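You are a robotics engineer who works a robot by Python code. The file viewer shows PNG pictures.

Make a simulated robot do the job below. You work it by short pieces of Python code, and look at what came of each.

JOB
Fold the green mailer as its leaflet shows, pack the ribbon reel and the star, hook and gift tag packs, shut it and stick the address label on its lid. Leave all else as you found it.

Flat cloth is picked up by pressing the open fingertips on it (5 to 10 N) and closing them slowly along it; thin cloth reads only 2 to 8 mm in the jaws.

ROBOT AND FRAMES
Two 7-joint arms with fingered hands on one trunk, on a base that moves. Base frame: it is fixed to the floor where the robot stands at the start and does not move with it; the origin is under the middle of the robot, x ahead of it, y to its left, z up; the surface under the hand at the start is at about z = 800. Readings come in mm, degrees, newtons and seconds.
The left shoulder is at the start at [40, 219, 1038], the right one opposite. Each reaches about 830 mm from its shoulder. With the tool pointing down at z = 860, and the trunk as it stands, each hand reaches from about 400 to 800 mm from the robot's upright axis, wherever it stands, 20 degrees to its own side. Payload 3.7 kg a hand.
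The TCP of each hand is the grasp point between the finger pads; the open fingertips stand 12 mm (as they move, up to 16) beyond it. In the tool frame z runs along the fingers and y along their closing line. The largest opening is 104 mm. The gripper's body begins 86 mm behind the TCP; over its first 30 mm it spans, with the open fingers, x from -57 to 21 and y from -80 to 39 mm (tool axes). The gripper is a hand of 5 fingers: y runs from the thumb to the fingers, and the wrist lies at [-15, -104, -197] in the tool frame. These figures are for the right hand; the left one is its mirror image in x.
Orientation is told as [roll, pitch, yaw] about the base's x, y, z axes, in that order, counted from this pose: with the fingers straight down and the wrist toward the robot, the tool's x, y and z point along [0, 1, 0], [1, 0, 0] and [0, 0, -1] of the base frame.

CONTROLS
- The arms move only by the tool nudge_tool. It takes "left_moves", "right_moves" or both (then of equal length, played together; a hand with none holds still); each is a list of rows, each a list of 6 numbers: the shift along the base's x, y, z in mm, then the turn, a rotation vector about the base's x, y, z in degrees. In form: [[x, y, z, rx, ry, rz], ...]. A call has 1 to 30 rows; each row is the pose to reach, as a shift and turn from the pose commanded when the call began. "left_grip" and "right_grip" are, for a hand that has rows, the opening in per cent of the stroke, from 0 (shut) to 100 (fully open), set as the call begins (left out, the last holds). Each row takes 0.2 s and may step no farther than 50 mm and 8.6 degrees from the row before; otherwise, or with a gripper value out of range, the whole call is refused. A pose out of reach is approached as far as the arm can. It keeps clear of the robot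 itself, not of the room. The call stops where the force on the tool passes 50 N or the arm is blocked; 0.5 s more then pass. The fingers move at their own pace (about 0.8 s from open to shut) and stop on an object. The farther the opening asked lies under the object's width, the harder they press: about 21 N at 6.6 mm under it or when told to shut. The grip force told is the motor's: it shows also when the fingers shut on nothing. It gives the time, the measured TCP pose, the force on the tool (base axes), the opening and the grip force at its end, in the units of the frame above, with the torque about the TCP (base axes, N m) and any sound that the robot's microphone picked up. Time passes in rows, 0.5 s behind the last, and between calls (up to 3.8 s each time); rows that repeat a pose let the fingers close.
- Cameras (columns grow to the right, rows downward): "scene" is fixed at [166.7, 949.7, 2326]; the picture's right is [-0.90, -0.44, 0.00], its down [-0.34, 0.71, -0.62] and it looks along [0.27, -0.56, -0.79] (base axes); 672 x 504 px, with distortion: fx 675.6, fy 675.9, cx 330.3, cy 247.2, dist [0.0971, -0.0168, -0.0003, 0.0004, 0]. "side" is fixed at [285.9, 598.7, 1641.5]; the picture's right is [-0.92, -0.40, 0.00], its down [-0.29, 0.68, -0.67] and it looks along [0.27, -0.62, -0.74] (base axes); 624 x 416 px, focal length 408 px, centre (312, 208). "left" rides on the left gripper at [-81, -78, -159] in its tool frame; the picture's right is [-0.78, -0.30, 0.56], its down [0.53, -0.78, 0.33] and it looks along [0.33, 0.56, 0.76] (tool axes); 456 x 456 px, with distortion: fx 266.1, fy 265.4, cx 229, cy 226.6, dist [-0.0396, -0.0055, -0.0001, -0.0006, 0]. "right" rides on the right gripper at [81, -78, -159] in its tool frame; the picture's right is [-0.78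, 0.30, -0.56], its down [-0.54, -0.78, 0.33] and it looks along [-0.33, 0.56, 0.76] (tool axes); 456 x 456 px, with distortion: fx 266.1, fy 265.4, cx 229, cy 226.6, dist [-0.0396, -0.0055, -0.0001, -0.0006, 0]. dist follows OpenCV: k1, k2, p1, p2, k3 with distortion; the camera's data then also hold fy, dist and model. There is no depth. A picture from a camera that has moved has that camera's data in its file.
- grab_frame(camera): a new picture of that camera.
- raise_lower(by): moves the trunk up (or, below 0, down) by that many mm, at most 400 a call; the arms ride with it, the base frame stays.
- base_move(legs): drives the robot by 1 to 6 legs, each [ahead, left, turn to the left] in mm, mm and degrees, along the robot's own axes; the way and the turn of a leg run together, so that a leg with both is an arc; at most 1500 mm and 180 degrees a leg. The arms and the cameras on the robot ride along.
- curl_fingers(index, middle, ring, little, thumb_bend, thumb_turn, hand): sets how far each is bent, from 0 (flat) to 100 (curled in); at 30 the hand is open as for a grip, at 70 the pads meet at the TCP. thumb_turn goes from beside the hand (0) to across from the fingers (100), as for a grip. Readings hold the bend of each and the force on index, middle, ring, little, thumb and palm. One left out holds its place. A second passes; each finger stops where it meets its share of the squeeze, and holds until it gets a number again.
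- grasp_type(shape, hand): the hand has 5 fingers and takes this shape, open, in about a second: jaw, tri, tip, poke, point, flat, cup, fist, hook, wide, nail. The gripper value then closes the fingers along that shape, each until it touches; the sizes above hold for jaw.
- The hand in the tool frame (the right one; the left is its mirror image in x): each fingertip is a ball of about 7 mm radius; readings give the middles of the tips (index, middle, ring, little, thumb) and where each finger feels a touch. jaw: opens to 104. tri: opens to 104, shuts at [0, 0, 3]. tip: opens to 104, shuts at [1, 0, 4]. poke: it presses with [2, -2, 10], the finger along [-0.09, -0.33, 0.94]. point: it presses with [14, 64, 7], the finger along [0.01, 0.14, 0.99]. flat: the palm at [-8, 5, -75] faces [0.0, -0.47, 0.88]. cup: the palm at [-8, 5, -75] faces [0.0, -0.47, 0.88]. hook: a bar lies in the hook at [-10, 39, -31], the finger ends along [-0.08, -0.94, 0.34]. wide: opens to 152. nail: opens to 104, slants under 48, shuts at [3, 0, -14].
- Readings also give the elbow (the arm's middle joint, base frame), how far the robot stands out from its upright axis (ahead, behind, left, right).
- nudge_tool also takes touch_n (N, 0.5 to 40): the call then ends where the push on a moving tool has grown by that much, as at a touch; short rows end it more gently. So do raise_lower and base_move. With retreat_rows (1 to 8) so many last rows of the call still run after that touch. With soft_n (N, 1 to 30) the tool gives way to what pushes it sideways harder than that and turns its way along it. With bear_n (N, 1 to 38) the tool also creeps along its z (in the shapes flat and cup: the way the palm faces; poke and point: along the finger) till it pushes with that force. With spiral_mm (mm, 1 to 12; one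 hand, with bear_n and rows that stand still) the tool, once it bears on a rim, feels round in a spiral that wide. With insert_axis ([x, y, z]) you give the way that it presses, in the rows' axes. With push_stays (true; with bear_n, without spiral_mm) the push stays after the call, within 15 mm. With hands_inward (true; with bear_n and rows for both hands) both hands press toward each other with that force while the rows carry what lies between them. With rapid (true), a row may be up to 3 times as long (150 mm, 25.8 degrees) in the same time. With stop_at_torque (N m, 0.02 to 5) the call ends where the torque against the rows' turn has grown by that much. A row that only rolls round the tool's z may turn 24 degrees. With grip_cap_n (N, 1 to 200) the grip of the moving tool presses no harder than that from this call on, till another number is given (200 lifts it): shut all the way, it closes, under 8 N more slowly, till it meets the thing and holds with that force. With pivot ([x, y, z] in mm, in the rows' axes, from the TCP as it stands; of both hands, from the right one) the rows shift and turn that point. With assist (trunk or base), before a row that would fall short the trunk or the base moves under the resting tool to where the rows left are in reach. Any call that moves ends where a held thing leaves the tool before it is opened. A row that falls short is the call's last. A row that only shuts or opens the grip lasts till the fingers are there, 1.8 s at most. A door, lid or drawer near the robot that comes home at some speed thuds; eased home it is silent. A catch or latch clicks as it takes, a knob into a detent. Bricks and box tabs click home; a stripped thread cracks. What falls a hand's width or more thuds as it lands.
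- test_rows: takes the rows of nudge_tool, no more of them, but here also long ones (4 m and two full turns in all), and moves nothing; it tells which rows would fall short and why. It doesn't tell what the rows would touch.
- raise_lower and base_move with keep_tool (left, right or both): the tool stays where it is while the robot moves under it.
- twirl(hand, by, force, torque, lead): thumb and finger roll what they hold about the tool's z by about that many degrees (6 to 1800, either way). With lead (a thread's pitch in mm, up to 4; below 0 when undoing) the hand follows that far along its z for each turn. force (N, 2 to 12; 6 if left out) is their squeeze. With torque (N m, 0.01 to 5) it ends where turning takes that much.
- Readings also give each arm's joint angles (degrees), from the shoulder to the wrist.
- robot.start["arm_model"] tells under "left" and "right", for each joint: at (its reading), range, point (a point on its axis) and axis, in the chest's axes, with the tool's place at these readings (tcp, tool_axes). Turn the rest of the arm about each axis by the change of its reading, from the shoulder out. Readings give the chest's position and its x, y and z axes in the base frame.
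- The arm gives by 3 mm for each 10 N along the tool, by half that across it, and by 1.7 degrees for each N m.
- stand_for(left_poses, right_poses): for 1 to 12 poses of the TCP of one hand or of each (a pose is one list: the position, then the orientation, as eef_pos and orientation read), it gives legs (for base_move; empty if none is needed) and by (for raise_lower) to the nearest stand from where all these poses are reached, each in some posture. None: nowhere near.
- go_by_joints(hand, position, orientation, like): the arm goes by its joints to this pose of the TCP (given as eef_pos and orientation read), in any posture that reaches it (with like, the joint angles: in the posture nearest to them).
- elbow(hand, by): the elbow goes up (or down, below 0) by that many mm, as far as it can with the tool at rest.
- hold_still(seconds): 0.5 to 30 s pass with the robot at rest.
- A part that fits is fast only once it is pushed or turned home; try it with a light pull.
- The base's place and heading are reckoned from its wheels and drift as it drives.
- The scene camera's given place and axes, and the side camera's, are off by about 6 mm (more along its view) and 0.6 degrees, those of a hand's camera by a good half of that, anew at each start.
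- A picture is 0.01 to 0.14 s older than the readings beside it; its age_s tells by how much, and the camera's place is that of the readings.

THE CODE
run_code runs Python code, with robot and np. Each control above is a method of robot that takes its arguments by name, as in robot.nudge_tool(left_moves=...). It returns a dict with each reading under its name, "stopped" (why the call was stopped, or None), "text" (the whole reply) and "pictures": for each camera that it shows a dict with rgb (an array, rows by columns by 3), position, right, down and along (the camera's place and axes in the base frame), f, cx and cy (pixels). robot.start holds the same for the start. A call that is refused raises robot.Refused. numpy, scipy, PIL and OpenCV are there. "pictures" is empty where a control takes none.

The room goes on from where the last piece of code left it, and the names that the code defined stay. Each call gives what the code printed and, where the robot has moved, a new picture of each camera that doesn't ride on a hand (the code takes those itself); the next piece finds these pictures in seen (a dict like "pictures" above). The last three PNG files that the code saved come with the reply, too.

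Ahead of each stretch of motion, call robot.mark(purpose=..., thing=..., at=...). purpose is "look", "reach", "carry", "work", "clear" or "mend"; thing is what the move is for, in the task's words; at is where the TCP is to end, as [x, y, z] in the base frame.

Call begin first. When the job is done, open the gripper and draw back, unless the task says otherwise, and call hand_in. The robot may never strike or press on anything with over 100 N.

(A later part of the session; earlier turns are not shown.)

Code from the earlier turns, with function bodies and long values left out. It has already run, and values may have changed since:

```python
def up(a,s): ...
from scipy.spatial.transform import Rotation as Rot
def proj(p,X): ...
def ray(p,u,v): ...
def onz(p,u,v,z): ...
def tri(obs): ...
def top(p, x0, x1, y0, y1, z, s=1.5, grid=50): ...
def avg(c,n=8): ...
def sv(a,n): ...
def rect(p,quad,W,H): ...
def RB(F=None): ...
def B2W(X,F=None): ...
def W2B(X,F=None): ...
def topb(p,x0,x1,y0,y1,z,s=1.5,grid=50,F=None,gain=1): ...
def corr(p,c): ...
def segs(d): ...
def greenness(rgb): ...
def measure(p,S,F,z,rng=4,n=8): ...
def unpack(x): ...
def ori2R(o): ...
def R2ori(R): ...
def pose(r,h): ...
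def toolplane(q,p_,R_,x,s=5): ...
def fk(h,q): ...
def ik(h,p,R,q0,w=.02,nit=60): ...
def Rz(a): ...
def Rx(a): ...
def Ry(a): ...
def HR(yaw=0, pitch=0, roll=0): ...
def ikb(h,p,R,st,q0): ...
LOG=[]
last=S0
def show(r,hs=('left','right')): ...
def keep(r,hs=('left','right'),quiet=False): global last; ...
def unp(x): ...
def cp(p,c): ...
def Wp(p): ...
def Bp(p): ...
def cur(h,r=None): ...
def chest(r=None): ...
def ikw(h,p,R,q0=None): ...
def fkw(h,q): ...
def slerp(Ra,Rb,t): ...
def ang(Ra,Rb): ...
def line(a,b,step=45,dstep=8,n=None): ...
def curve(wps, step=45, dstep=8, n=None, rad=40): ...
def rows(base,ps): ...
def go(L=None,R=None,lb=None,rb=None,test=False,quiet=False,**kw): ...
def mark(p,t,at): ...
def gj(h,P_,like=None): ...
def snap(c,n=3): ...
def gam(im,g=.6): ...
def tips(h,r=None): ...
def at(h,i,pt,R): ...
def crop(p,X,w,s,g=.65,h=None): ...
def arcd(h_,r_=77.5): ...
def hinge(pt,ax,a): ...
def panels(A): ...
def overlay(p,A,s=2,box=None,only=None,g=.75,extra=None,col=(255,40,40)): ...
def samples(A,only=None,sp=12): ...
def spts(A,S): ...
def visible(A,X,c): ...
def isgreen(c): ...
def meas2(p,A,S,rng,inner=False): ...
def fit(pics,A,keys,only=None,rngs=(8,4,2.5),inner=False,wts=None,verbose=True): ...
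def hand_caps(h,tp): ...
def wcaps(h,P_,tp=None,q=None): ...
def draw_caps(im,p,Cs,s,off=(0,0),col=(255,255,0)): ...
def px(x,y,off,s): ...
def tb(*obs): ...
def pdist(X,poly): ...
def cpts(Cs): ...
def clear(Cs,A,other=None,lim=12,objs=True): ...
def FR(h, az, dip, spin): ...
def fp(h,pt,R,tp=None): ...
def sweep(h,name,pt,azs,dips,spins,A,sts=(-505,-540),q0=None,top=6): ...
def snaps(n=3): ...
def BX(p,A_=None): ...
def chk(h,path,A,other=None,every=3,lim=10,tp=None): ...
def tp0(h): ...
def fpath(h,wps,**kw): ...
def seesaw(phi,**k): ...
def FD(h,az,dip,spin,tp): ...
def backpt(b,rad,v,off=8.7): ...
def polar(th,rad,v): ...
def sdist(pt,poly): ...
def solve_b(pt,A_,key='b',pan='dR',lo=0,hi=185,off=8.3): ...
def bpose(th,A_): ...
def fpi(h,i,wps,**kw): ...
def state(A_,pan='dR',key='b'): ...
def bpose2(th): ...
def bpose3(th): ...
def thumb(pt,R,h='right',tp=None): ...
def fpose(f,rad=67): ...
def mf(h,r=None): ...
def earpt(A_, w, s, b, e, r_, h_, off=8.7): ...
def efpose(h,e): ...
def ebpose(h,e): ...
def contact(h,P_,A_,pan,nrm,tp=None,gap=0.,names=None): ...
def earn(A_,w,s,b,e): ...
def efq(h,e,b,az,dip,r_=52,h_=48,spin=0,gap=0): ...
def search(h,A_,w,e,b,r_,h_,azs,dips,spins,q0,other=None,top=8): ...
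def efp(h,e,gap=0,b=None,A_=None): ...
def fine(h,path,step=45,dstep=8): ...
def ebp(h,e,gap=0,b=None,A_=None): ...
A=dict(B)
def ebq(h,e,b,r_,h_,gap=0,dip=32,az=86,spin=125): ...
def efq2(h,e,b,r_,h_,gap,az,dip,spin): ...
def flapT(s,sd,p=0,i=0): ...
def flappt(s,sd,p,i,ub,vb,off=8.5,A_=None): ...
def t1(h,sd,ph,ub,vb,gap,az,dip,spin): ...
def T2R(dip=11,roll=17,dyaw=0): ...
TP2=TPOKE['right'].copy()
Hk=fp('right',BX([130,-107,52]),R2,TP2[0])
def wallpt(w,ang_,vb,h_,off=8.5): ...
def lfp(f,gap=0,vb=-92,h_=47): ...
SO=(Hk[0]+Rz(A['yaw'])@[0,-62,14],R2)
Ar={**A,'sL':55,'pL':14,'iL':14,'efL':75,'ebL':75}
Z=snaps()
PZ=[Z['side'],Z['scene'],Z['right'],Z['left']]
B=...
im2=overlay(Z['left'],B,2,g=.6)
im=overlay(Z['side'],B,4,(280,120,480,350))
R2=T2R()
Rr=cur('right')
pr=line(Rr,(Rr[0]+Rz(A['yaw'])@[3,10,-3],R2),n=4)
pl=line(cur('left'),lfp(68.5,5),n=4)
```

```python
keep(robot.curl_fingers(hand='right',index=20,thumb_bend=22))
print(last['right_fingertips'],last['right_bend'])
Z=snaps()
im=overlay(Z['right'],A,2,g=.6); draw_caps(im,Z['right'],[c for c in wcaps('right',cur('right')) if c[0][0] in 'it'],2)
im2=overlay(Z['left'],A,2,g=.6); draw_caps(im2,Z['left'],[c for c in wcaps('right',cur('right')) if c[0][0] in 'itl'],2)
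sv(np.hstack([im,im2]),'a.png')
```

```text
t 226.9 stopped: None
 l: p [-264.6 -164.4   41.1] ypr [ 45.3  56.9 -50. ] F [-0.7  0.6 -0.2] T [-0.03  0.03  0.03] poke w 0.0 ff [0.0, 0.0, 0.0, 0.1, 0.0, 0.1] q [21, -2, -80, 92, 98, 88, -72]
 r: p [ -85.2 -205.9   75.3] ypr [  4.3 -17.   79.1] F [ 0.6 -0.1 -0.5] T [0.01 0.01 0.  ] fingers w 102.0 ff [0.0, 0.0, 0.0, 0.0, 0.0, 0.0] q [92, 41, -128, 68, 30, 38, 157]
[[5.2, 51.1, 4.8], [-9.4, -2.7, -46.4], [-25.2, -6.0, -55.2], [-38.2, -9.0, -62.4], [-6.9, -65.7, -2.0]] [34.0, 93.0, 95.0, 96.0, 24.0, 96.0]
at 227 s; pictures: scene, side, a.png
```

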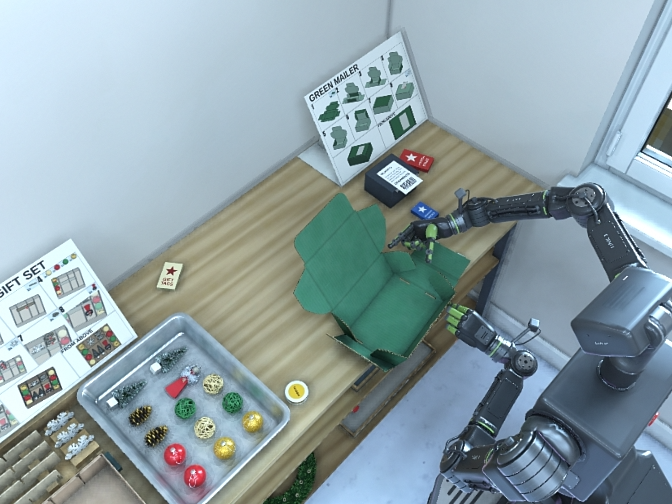

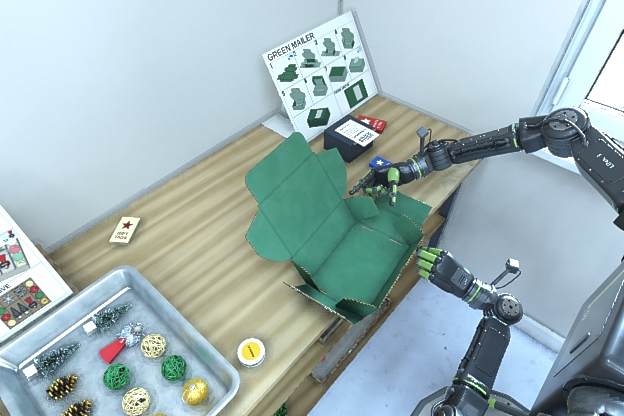

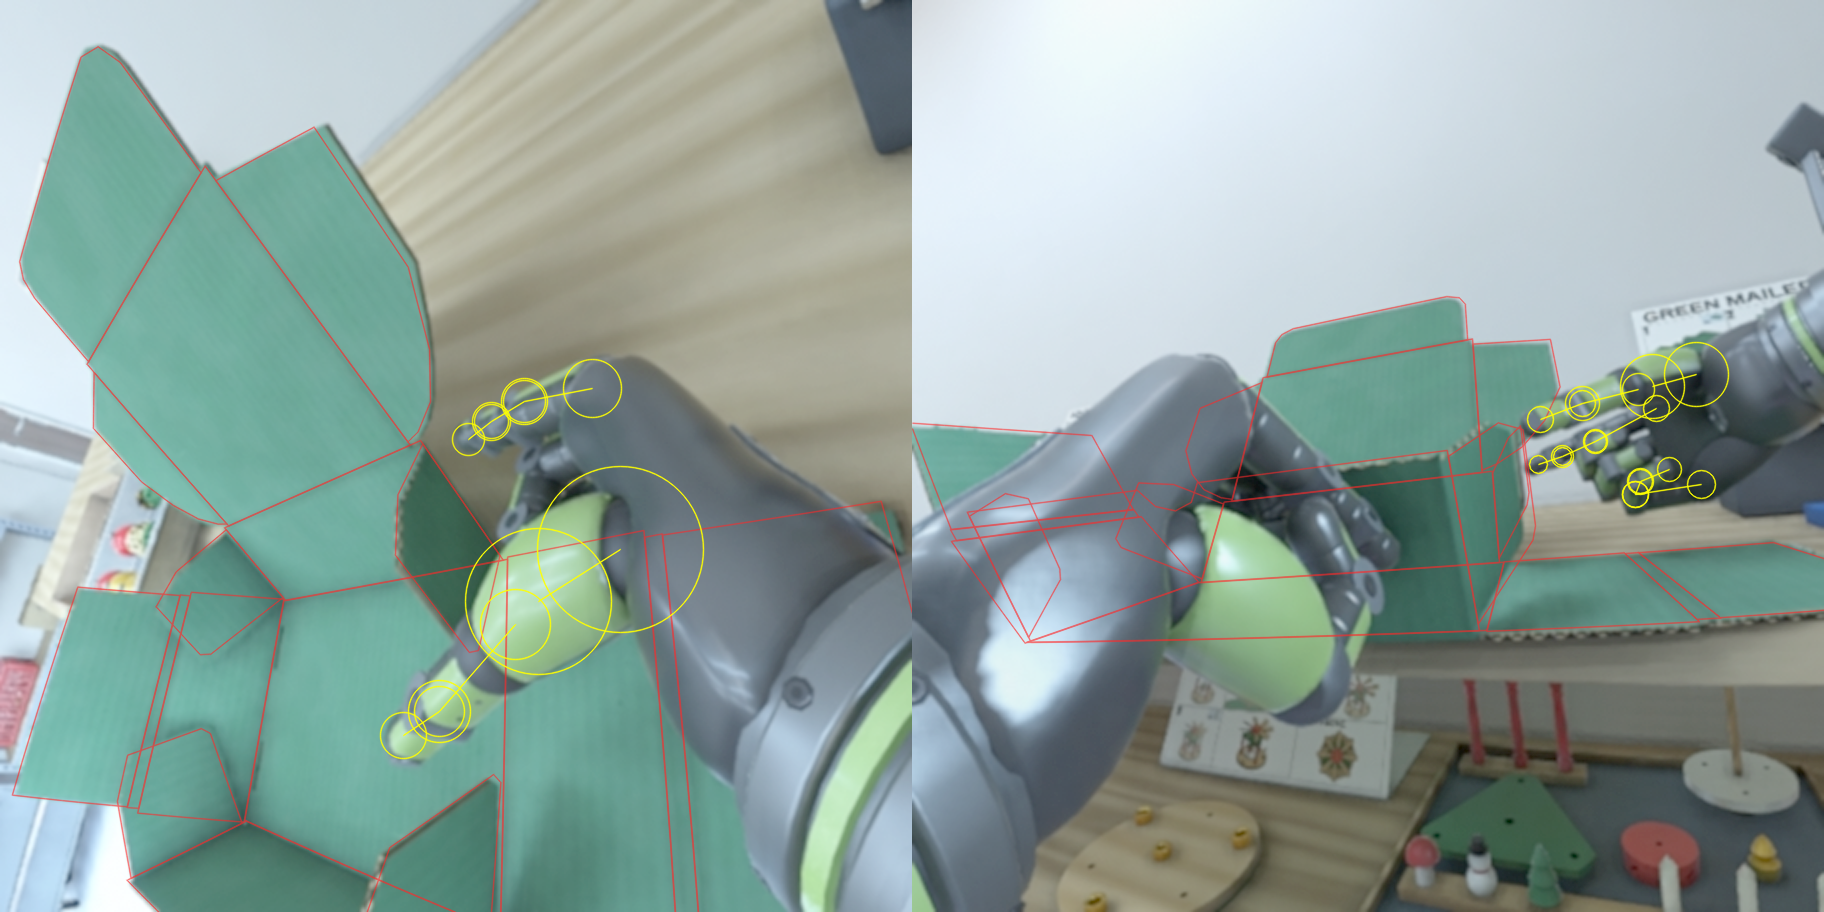

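```python
keep(robot.hold_still(seconds=1.0),quiet=True)
print(last['t'],last['right_fingertips'],last['right_bend'],last['right_finger forces'])
for r in LOG:
    for h in ('right',):
        pass
seenb=[]
for r in LOG:
    for h in ('right','left'):
        k=(r[h+'_shape'],tuple(r[h+'_bend']))
        if k not in [s[0] for s in seenb]: seenb.append((k,h,r['t'],r[h+'_fingertips'][0],r[h+'_fingertips'][4]))
for s in seenb: print(s)
```

```text
227.9 [[6.4, 60.0, 2.4], [-9.4, -2.7, -46.4], [-25.2, -6.0, -55.2], [-38.2, -9.0, -62.4], [-6.9, -65.7, -2.0]] [28.0, 93.0, 95.0, 96.0, 13.0, 99.0] [0.0, 0.0, 0.0, 0.0, 0.0, 0.0]
(('jaw', (30.0, 30.0, 30.0, 30.0, 30.0, 97.0)), 'right', 2.1, [6.2, 58.5, 3.2], [0.5, -58.8, 2.2])
(('poke', (69.0, 90.0, 92.0, 93.0, 100.0, 94.0)), 'left', 11.3, [-1.8, 2.9, 4.0], [-10.8, 1.6, -36.9])
(('nail', (31.0, 92.0, 93.0, 92.0, 30.0, 97.0)), 'right', 12.2, [0.2, 58.5, 2.2], [0.5, -58.8, 2.2])
(('poke', (71.0, 93.0, 95.0, 96.0, 100.0, 100.0)), 'left', 12.2, [-2.1, -0.7, 3.2], [-5.7, -3.4, -40.9])
(('nail', (69.0, 93.0, 95.0, 96.0, 50.0, 100.0)), 'right', 18.0, [1.4, 23.5, -13.6], [1.8, -25.5, -14.1])
(('nail', (69.0, 93.0, 95.0, 96.0, 47.0, 100.0)), 'right', 23.5, [1.4, 23.5, -13.6], [0.7, -25.9, -15.2])
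(('poke', (65.0, 93.0, 95.0, 96.0, 100.0, 100.0)), 'left', 23.5, [-0.5, 6.5, 6.1], [-5.7, -3.4, -40.9])
(('poke', (67.0, 93.0, 95.0, 96.0, 100.0, 100.0)), 'left', 25.2, [-1.7, 3.3, 4.7], [-5.7, -3.4, -40.9])
(('poke', (69.0, 92.0, 91.0, 92.0, 100.0, 91.0)), 'right', 30.1, [2.2, 3.4, 4.6], [12.8, -0.2, -37.1])
(('poke', (70.0, 93.0, 95.0, 96.0, 100.0, 100.0)), 'right', 47.1, [3.1, 0.3, 2.7], [6.2, -2.8, -40.6])
(('poke', (69.0, 93.0, 95.0, 96.0, 100.0, 100.0)), 'left', 70.8, [-2.1, 3.6, 4.0], [-5.7, -3.4, -40.9])
(('poke', (68.0, 93.0, 95.0, 96.0, 100.0, 100.0)), 'left', 74.1, [-2.1, 3.6, 4.0], [-5.7, -3.4, -40.9])
(('flat', (4.0, 5.0, 7.0, 18.0, 34.0, 6.0)), 'left', 76.2, [-9.5, 91.0, -17.8], [-44.3, 55.7, -47.8])
(('flat', (1.0, 0.0, 0.0, 0.0, 70.0, 0.0)), 'left', 79.4, [-10.8, 93.5, -21.4], [-41.1, 56.4, -47.6])
(('flat', (2.0, 0.0, 0.0, 0.0, 70.0, 0.0)), 'left', 80.7, [-10.8, 92.0, -19.7], [-41.1, 56.4, -47.6])
(('flat', (0.0, 0.0, 0.0, 0.0, 70.0, 0.0)), 'left', 82.6, [-11.7, 98.1, -26.2], [-41.1, 56.4, -47.6])
(('flat', (1.0, 0.0, 1.0, 0.0, 70.0, 0.0)), 'left', 88.4, [-12.4, 95.9, -24.3], [-41.1, 56.4, -47.6])
(('poke', (68.0, 91.0, 92.0, 91.0, 100.0, 91.0)), 'left', 98.8, [-1.8, 4.1, 4.5], [-13.0, 0.6, -36.1])
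(('nail', (31.0, 93.0, 95.0, 96.0, 34.0, 98.0)), 'right', 99.7, [0.5, 56.7, 3.5], [0.1, -55.1, 2.8])
(('nail', (65.0, 93.0, 95.0, 96.0, 45.0, 100.0)), 'right', 102.5, [2.7, 26.4, -14.3], [0.7, -26.6, -14.7])
(('nail', (65.0, 93.0, 95.0, 96.0, 46.0, 100.0)), 'right', 107.3, [2.7, 26.4, -14.3], [1.5, -25.9, -15.9])
(('poke', (72.0, 93.0, 95.0, 96.0, 100.0, 100.0)), 'left', 107.3, [-3.4, 0.0, 2.8], [-5.6, -3.5, -40.8])
(('nail', (65.0, 93.0, 95.0, 96.0, 44.0, 100.0)), 'right', 109.1, [2.7, 26.4, -14.3], [2.4, -27.3, -14.4])
(('poke', (74.0, 93.0, 95.0, 96.0, 100.0, 100.0)), 'left', 111.1, [-4.3, -6.7, -0.9], [-5.6, -3.5, -40.8])
(('nail', (65.0, 93.0, 95.0, 96.0, 43.0, 100.0)), 'right', 113.1, [2.7, 26.4, -14.3], [2.1, -27.4, -14.7])
(('poke', (73.0, 93.0, 95.0, 96.0, 100.0, 100.0)), 'left', 115.1, [-3.4, -7.0, -0.1], [-5.6, -3.5, -40.8])
(('nail', (65.0, 93.0, 95.0, 96.0, 47.0, 100.0)), 'right', 116.2, [2.7, 26.4, -14.3], [2.2, -25.9, -15.9])
(('poke', (70.0, 91.0, 93.0, 91.0, 100.0, 93.0)), 'right', 165.9, [2.2, 3.2, 3.8], [12.4, 1.6, -38.1])
(('poke', (75.0, 93.0, 95.0, 96.0, 100.0, 100.0)), 'left', 168.3, [-4.6, -9.1, -1.5], [-5.6, -3.5, -40.8])
(('fingers', (56.0, 93.0, 95.0, 96.0, 50.0, 100.0)), 'right', 224.7, [4.6, 18.9, 7.2], [1.8, -18.8, -8.3])
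(('fingers', (38.0, 93.0, 95.0, 96.0, 33.0, 100.0)), 'right', 226.0, [6.5, 44.3, 6.6], [-6.9, -62.1, 0.6])
(('fingers', (34.0, 93.0, 95.0, 96.0, 24.0, 96.0)), 'right', 226.9, [5.2, 51.1, 4.8], [-6.9, -65.7, -2.0])
(('fingers', (28.0, 93.0, 95.0, 96.0, 13.0, 99.0)), 'right', 227.9, [6.4, 60.0, 2.4], [-6.9, -65.7, -2.0])
at 228 s; pictures: scene, side
```

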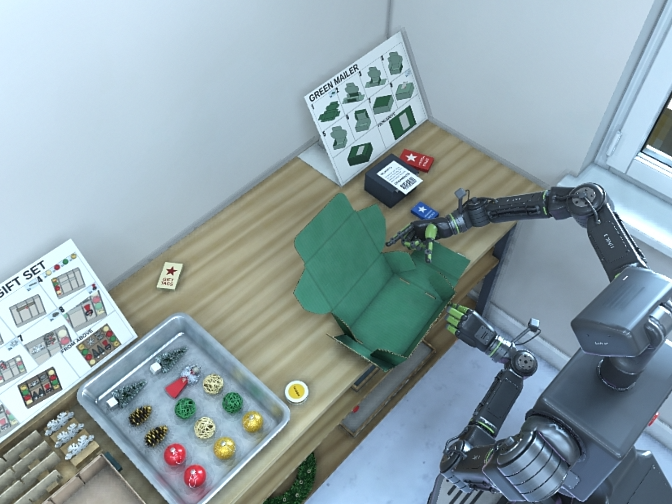

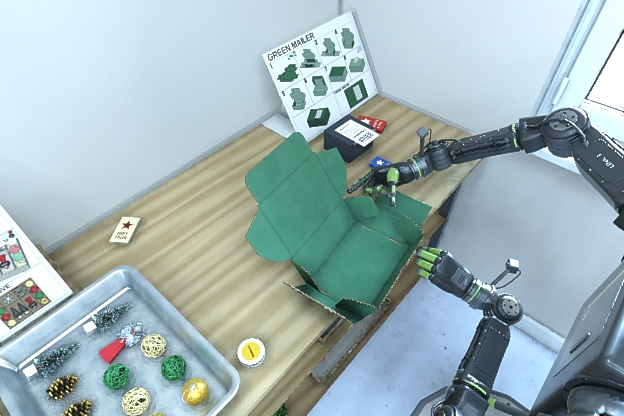

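```python
R2=T2R(dip=9,roll=14)
Rr=cur('right')
go(R=line(Rr,(Rr[0]+Rz(A['yaw'])@[8,-13,4],R2),n=2),quiet=True)
keep(robot.grasp_type(shape='wide',hand='right'),quiet=True)
print(last['t'],last['right_fingertips'],last['right_bend'],last['right_gripper_width'])
Rr=cur('right')
go(R=line(Rr,(Rr[0]+Rz(A['yaw'])@[4,16,0],R2),n=3),right_grip=86)
print(last['t'],last['right_fingertips'],last['right_bend'],last['right_gripper_width'])
Z=snaps()
im=overlay(Z['right'],A,2,g=.6); draw_caps(im,Z['right'],[c for c in wcaps('right',cur('right')) if c[0][0] in 'it'],2)
im2=overlay(Z['left'],A,2,g=.6); draw_caps(im2,Z['left'],[c for c in wcaps('right',cur('right')) if c[0][0] in 'itl'],2)
sv(np.hstack([im,im2]),'a.png')
```

```text
229.7 [[6.3, 81.8, -13.8], [-10.4, 78.3, -10.9], [-28.2, 76.2, -13.0], [-45.6, 68.4, -27.6], [0.1, -82.9, -14.3]] [14.0, 19.0, 18.0, 15.0, 0.0, 86.0] 127.1
t 230.8 stopped: None
 l: p [-264.5 -164.3   41. ] ypr [ 45.3  56.9 -50. ] F [ 0.5 -0.4 -0.6] T [ 0.04 -0.04  0.02] poke w 0.0 ff [0.1, 0.0, 0.1, 0.0, 0.1, 0.1] q [21, -2, -80, 92, 98, 88, -72]
 r: p [ -75.  -202.1   78.2] ypr [  5.2 -13.5  80.6] F [0.  0.  0.3] T [0.01 0.   0.  ] wide w 131.6 ff [0.1, 0.0, 0.0, 0.0, 0.0, 0.1] q [89, 40, -125, 64, 31, 41, 154]
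  | right joints allow a turn about the tool's z of: [10.0, -50.0]
230.8 [[6.7, 72.3, -5.9], [-10.4, 72.3, -4.2], [-27.4, 72.6, -7.8], [-42.9, 68.9, -28.8], [-0.2, -72.8, -6.2]] [23.0, 23.0, 21.0, 13.0, 0.0, 100.0] 131.6
at 231 s; pictures: scene, side, a.png
```

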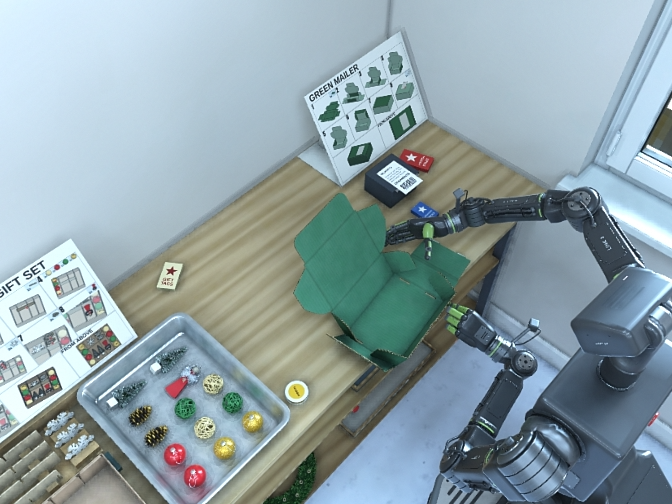

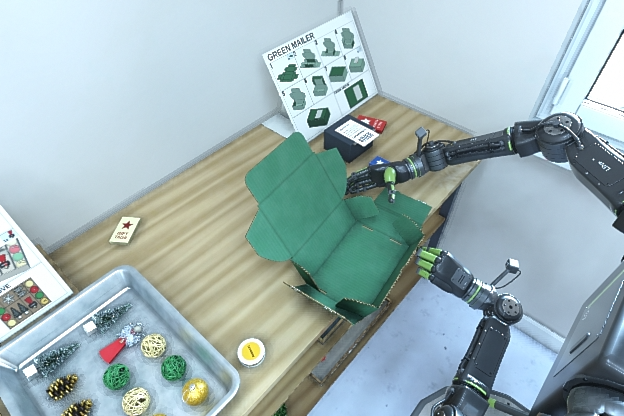

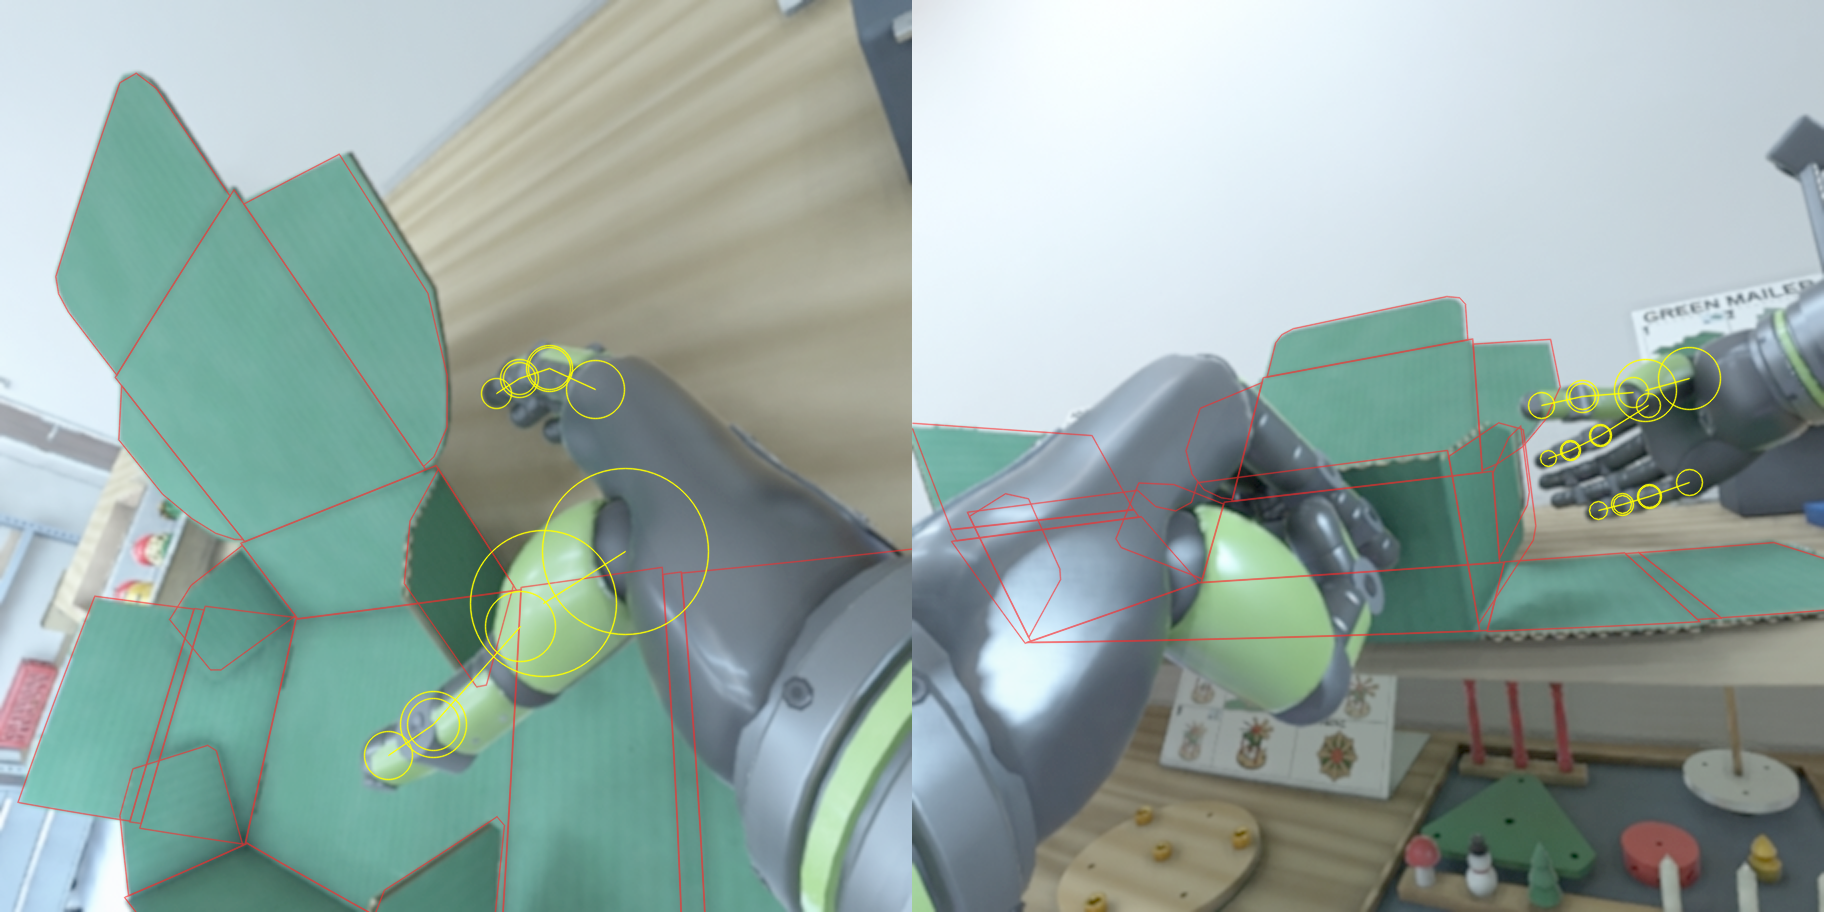

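```python
def Bb(p,A_=None):
    A_=A_ or A; return Rz(-A_['yaw'])@(np.array(p,float)-[A_['du'],A_['dv'],0])
print('now',Bb(cur('right')[0]).round(1),[Bb(t).round().tolist() for t in tips('right')])
def hookpose(b,vb,z,gap=0,R=None):
    R=R2 if R is None else R; A2={**A,'b':b}; P=panels(A2)
    for u in np.arange(95,-10,-.5):
        P_=(BX([u,vb,z]),R); X,r,nm=cpts([c for c in wcaps('right',P_) if c[0][0] in 'imrl'])
        if min((pdist(X,P[k])-r-1.5).min() for k in ('b','l','dR'))<=gap: return P_,u
for b,f,z in ((53.7,68.4,69),(62,80,70),(72,89,71),(82,90,72),(90,90,72),(90,90,66)):
    P_,u=hookpose(b,-100,z)
    print(b,u,clear(wcaps('right',P_),{**A,'b':b,'f':f},None,lim=8),[Bb(t).round().tolist() for t in (np.array(last['right_fingertips'])@P_[1].T+P_[0])[[0,1,2,4]]])
```

```text
now [  72.9 -152.4   78.2] [[145.0, -160.0, 69.0], [141.0, -161.0, 52.0], [137.0, -167.0, 36.0], [129.0, -190.0, 26.0], [2.0, -155.0, 96.0]]
53.7 70.0 {'i1-dR': 0.2, 'i2-dR': 0.7, 't1-ebR': 5.8, 'i3-dR': 7.5} [[142.0, -108.0, 59.0], [138.0, -108.0, 42.0], [134.0, -115.0, 27.0], [-1.0, -103.0, 87.0]]
62 49.0 {'i3-b': -0.1, 'i3-ebR': -0.1, 'i2-b': 0.3, 'i2-ebR': 0.3, 'i2-dR': 2.3, 'i3-l': 2.6, 'i3-dR': 3.5} [[121.0, -108.0, 60.0], [117.0, -108.0, 43.0], [113.0, -115.0, 28.0], [-22.0, -103.0, 88.0]]
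72 36.0 {'i3-b': 0.0, 'i3-ebR': 0.0, 'i2-b': 0.4, 'i2-ebR': 0.4, 'm3-b': 3.1, 'r3-b': 4.2, 'r3-ebR': 4.2} [[108.0, -108.0, 61.0], [104.0, -108.0, 44.0], [100.0, -115.0, 29.0], [-35.0, -103.0, 89.0]]
82 26.5 {'r3-b': 0.2, 'r3-ebR': 0.2, 'm3-b': 1.9, 'i3-b': 2.1, 'i3-ebR': 2.1, 'i2-b': 2.2, 'i2-ebR': 2.2} [[98.0, -108.0, 62.0], [94.0, -108.0, 45.0], [90.0, -115.0, 30.0], [-44.0, -103.0, 90.0]]
90 22.0 {'r3-b': -0.2, 'r3-ebR': -0.2, 'm3-b': 3.6, 'm3-ebR': 5.7, 'i2-b': 6.3, 'i2-ebR': 6.3, 'i3-b': 6.6} [[94.0, -108.0, 62.0], [90.0, -108.0, 45.0], [86.0, -115.0, 30.0], [-49.0, -103.0, 90.0]]
90 22.0 {'r3-b': -0.2, 'r3-ebR': -0.2, 'l3-sR': 3.2, 't2-efR': 3.4, 'm3-b': 3.6, 'l2-sR': 5.3, 'm3-ebR': 5.7} [[94.0, -108.0, 56.0], [90.0, -108.0, 39.0], [86.0, -115.0, 24.0], [-49.0, -103.0, 84.0]]
at 231 s; pictures: none, as the robot has not moved
```

```python
pr=line(cur('right'),(BX([75,-97,70]),R2),n=3)
us=[62,50,40,32,26,23]; zs=[71,73,75,75,75,74]
pr+=[(BX([u,-97,z]),R2) for u,z in zip(us,zs)]
pl=[lfp(68.5,g) for g in (4,2,0)]+[lfp(f) for f in (74,80,85,88,89.5,90)]
mark('work','front and back walls of the mailer',pr[-1][0])
go(L=pl,R=pr)
Z=snaps(); PZ=[Z['side'],Z['scene'],Z['right'],Z['left']]
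B=fit(PZ,{**A,'f':89,'b':88},['du','dv','yaw','f','b','l'],only=['base','f','b','l','t','dL','iR','sR','dR'])
sv(np.hstack([overlay(Z['right'],B,2,g=.6),overlay(Z['left'],B,2,g=.6)]),'a.png'); sv(overlay(Z['side'],B,3,(220,100,520,400)),'b.png')
print(last['right_touch'],last['right_fingertips'])
```

```text
t 233.1 stopped: None
 l: p [-245.3 -161.6   49.3] ypr [ 38.8  53.5 -41.4] F [-1.7  0.2 -0.7] T [-0.03  0.01 -0.05] poke w 0.0 ff [2.4, 0.0, 0.0, 0.0, 0.0, 0.0] q [29, -2, -82, 96, 111, 92, -77]
 r: p [-130.5 -152.9   75.1] ypr [  5.8 -13.5  81.1] F [ 2.6 -0.8  0.9] T [-0.03 -0.15  0.03] wide w 131.7 ff [0.9, 0.3, 1.4, 0.0, 0.0, 0.1] q [87, 46, -119, 83, 33, 27, 145]
  | left joints allow a turn about the tool's z of: [100.0, -10.0]
  | right joints allow a turn about the tool's z of: [20.0, -80.0]
fit {'du': (-165.5, 0.5), 'dv': (-58.2, 0.3), 'yaw': (9.4, 0.1), 'f': (82.1, 0.4), 'b': (84.0, 0.6), 'l': (1.3, 0.8)} n [67, 78, 31, 61] med 0.39
[[6.3, 63.9, -17.4], [-12.2, 65.9, -5.8], [-27.5, 69.2, -11.2], None, None] [[6.7, 72.3, -5.9], [-10.8, 72.9, -5.0], [-26.9, 75.3, -8.3], [-42.9, 68.9, -28.8], [-0.1, -72.4, -7.1]]
at 233 s; pictures: scene, side, a.png, b.png
```

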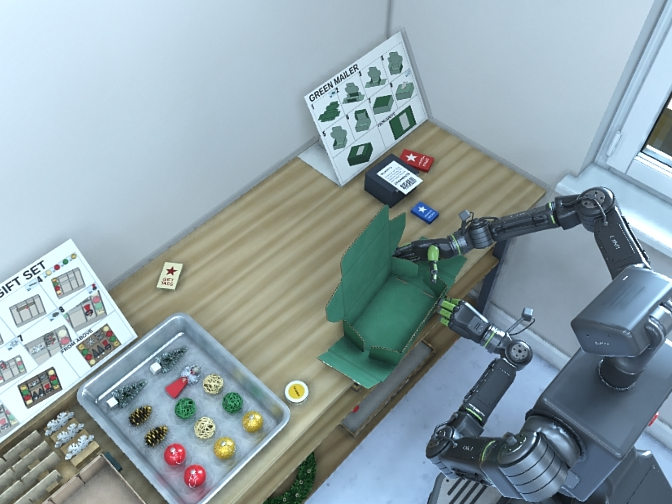

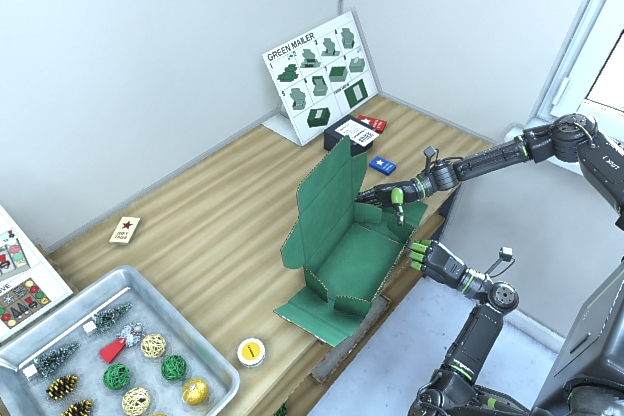

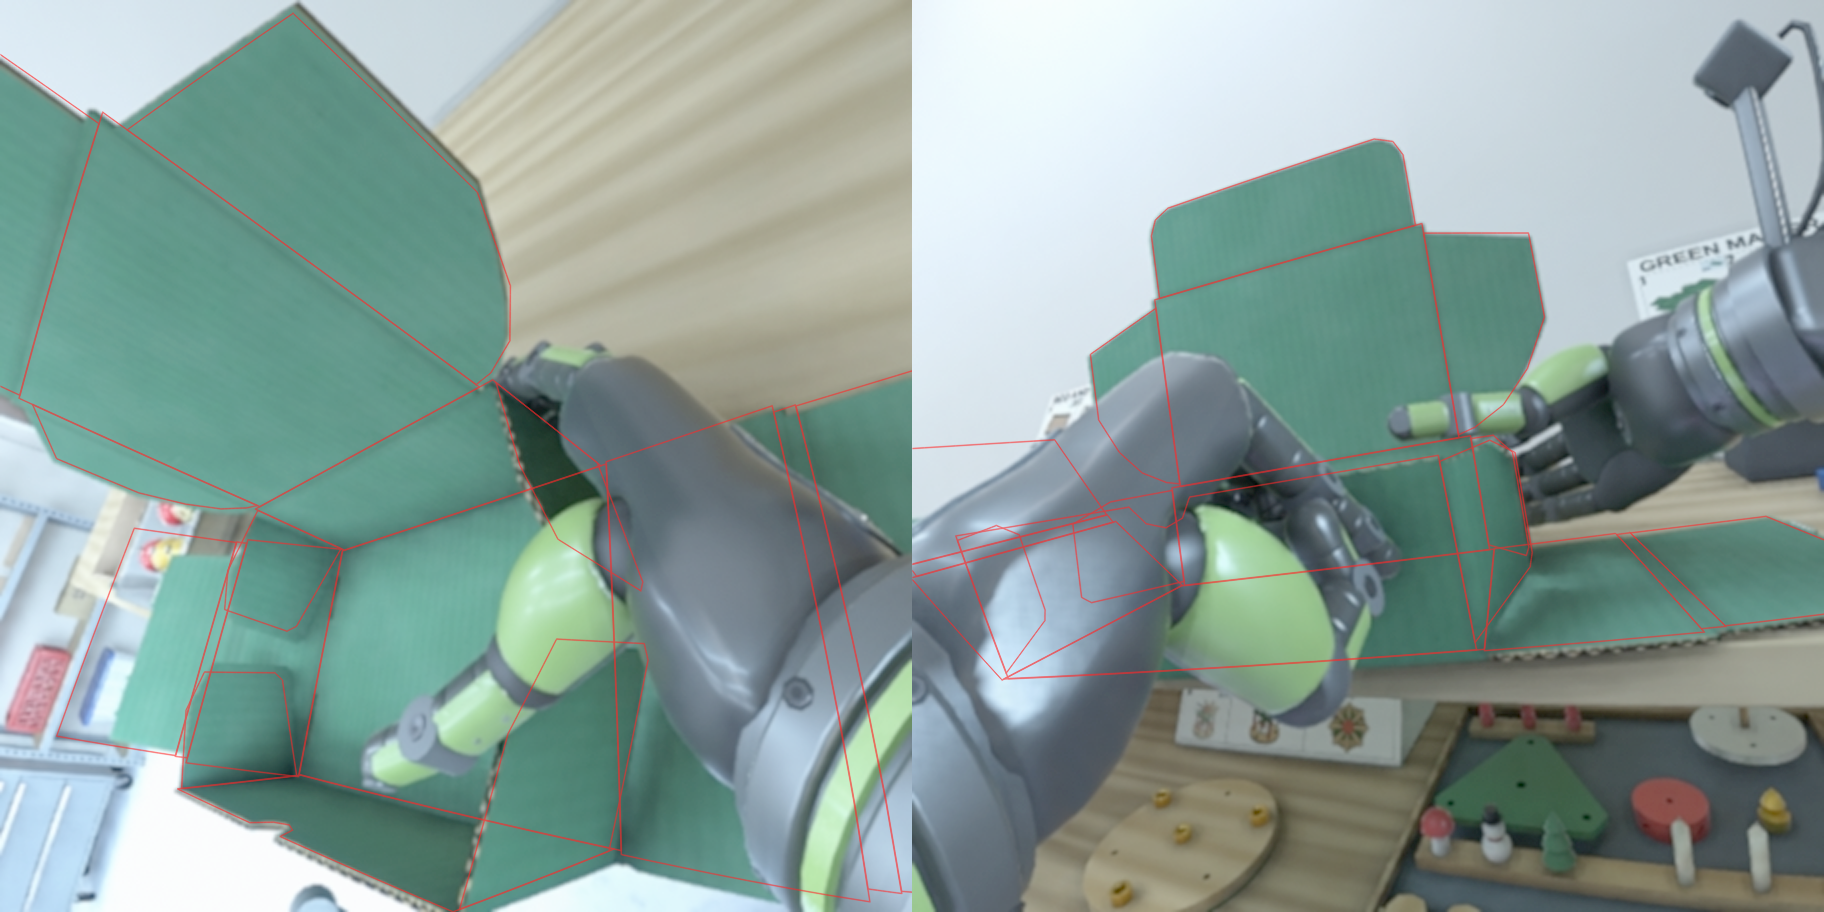

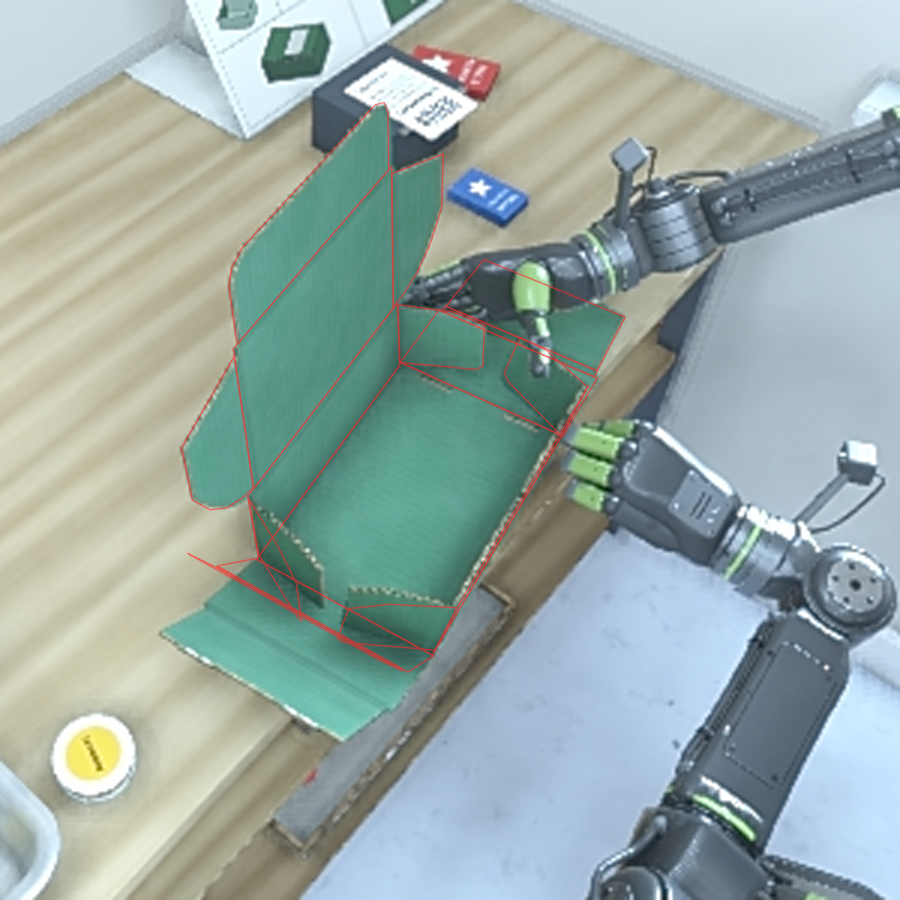

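```python
B=fit(PZ,{**B,'sL':30,'pL':7,'iL':7,'efL':72,'ebL':72,'efR':68,'ebR':70},['du','dv','yaw','f','b','sL','iL','efL','ebL','efR','ebR'],rngs=(6,4,2.5))
A.update(B)
print(Bb(cur('right')[0]).round(1),[Bb(t).round().tolist() for t in tips('right')],Bb(tips('left')[0]).round(1))
print(clear(wcaps('right',cur('right')),A,lim=14))
Rr=cur('right'); tm=tips('right')[1]; tpm=np.array(last['right_fingertips'][1])
def rolled(deg,shift):
    R=Rot.from_rotvec(Rr[1][:,2]*np.radians(-deg)).as_matrix()@Rr[1]
    return fp('right',tm+Rz(A['yaw'])@np.array(shift,float),R,tpm)
for d in (0,3,4,5,6,7):
    P_=rolled(d,[-3,0,0]);print(d,[clear([c for c in wcaps('right',P_) if c[0][0]=='t'],{**A,'f':f},lim=14) for f in (82,90)])
```

```text
fit {'du': (-165.6, 0.3), 'dv': (-58.3, 0.3), 'yaw': (9.5, 0.1), 'f': (75.8, 0.7), 'b': (83.9, 0.1), 'sL': (25.4, 0.7), 'iL': (14.2, 1.5), 'efL': (76.6, 7.6), 'ebL': (61.1, 10.2), 'efR': (73.2, 3.3), 'ebR': (70.0, 9.0)} n [100, 110, 55, 65] med 0.32
[ 19.1 -99.   75.1] [[91.0, -108.0, 66.0], [87.0, -110.0, 48.0], [85.0, -116.0, 33.0], [75.0, -138.0, 22.0], [-51.0, -102.0, 93.0]] [-95.7 -93.1  47.1]
{'r3-b': -4.1, 'r3-ebR': -4.1, 'm3-b': -3.9, 'i3-b': -3.8, 'i3-ebR': -3.8, 'm3-ebR': -2.2, 'i2-b': -1.0}
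0 [{'t2-efR': 6.9, 't3-efR': 9.9}, {'t2-efR': 11.4, 't3-efR': 13.1}]
3 [{'t2-efR': 0.4, 't3-efR': 3.0, 't1-efR': 12.4}, {'t2-efR': 4.3, 't3-efR': 5.9, 't3-f': 13.9}]
4 [{'t2-efR': -1.8, 't3-efR': 0.7, 't1-efR': 11.5}, {'t2-efR': 1.9, 't3-efR': 3.5, 't3-f': 12.6}]
5 [{'t2-efR': -4.0, 't3-efR': -1.6, 't1-efR': 10.7}, {'t2-efR': -0.4, 't3-efR': 1.1, 't3-f': 11.7}]
6 [{'t2-efR': -6.3, 't3-efR': -3.9, 't1-efR': 9.9}, {'t2-efR': -2.7, 't3-efR': -1.3, 't3-f': 11.0}]
7 [{'t2-efR': -8.4, 't3-efR': -6.0, 't1-efR': 9.3}, {'t2-efR': -5.0, 't3-efR': -3.6, 't3-f': 10.5, 't1-efR': 13.9}]
at 233 s; pictures: none, as the robot has not moved
```

```python
A.update(f=82.5,du=-168.5)
pr=[rolled(d,[s,0,z]) for d,s,z in ((1.5,-1.5,0),(3,-2.5,0),(4.5,-3,0),(5.5,-3,-.5),(6.5,-3,-1),(7,-3,-2.5))]
Ll=cur('left'); pl=[(Ll[0]+Rz(A['yaw'])@[s,0,0],Ll[1]) for s in (2.5,4.5,5.5,6,6,6)]
mark('work','front ear of the mailer, held down by the thumb',pr[-1][0])
go(L=pl,R=pr,touch_n=6)
Z=snaps(); PZ=[Z['side'],Z['scene'],Z['right'],Z['left']]
B=fit(PZ,{**A,'f':88,'b':87,'du':-166},['du','dv','yaw','f','b','l'],only=['base','f','b','l','t','dL','iR','sR','dR'])
sv(np.hstack([overlay(Z['right'],B,2,g=.6),overlay(Z['left'],B,2,g=.6)]),'a.png'); sv(overlay(Z['side'],B,3,(220,100,520,400)),'b.png')
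print(last['right_touch'],last['right_fingertips'])
```

```text
t 235.1 stopped: stopped in row 6 (right hand): the force on the tool changed by as much as was asked; the commanded pose now lies on the row's line, as far along as the tool got
 l: p [-240.  -162.7   48.4] ypr [ 38.6  53.6 -41.3] F [-5.1 -0.2 -1.3] T [-0.01  0.02 -0.01] poke w 0.0 ff [4.2, 0.0, 0.0, 0.0, 0.1, 0.1] q [29, -2, -82, 95, 111, 92, -77]
 r: p [-135.6 -155.3   70.2] ypr [ 6.8 -7.5 81.1] F [3.  0.7 3.5] T [-0.11  0.18  0.06] wide w 130.2 ff [0.1, 0.0, 2.2, 0.0, 3.6, 0.0] q [82, 47, -114, 83, 33, 28, 137]
  | left joints allow a turn about the tool's z of: [100.0, -10.0]
  | right joints allow a turn about the tool's z of: [30.0, -80.0]
  | stopped in row 6 (right hand): the force on the tool changed by as much as was asked; the commanded pose now lies on the row's line, as far along as the tool got
fit {'du': (-165.6, 0.3), 'dv': (-57.1, 0.4), 'yaw': (9.1, 0.1), 'f': (79.8, 0.5), 'b': (88.5, 0.5), 'l': (3.8, 0.7)} n [80, 85, 29, 64] med 0.46
[None, None, [-30.2, 67.0, -10.0], None, [-8.7, -63.4, -29.0]] [[5.6, 72.0, -4.8], [-10.8, 72.9, -5.0], [-28.7, 72.4, -7.8], [-42.9, 68.9, -28.8], [0.1, -72.8, -5.8]]
at 235 s; pictures: scene, side, a.png, b.png
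```

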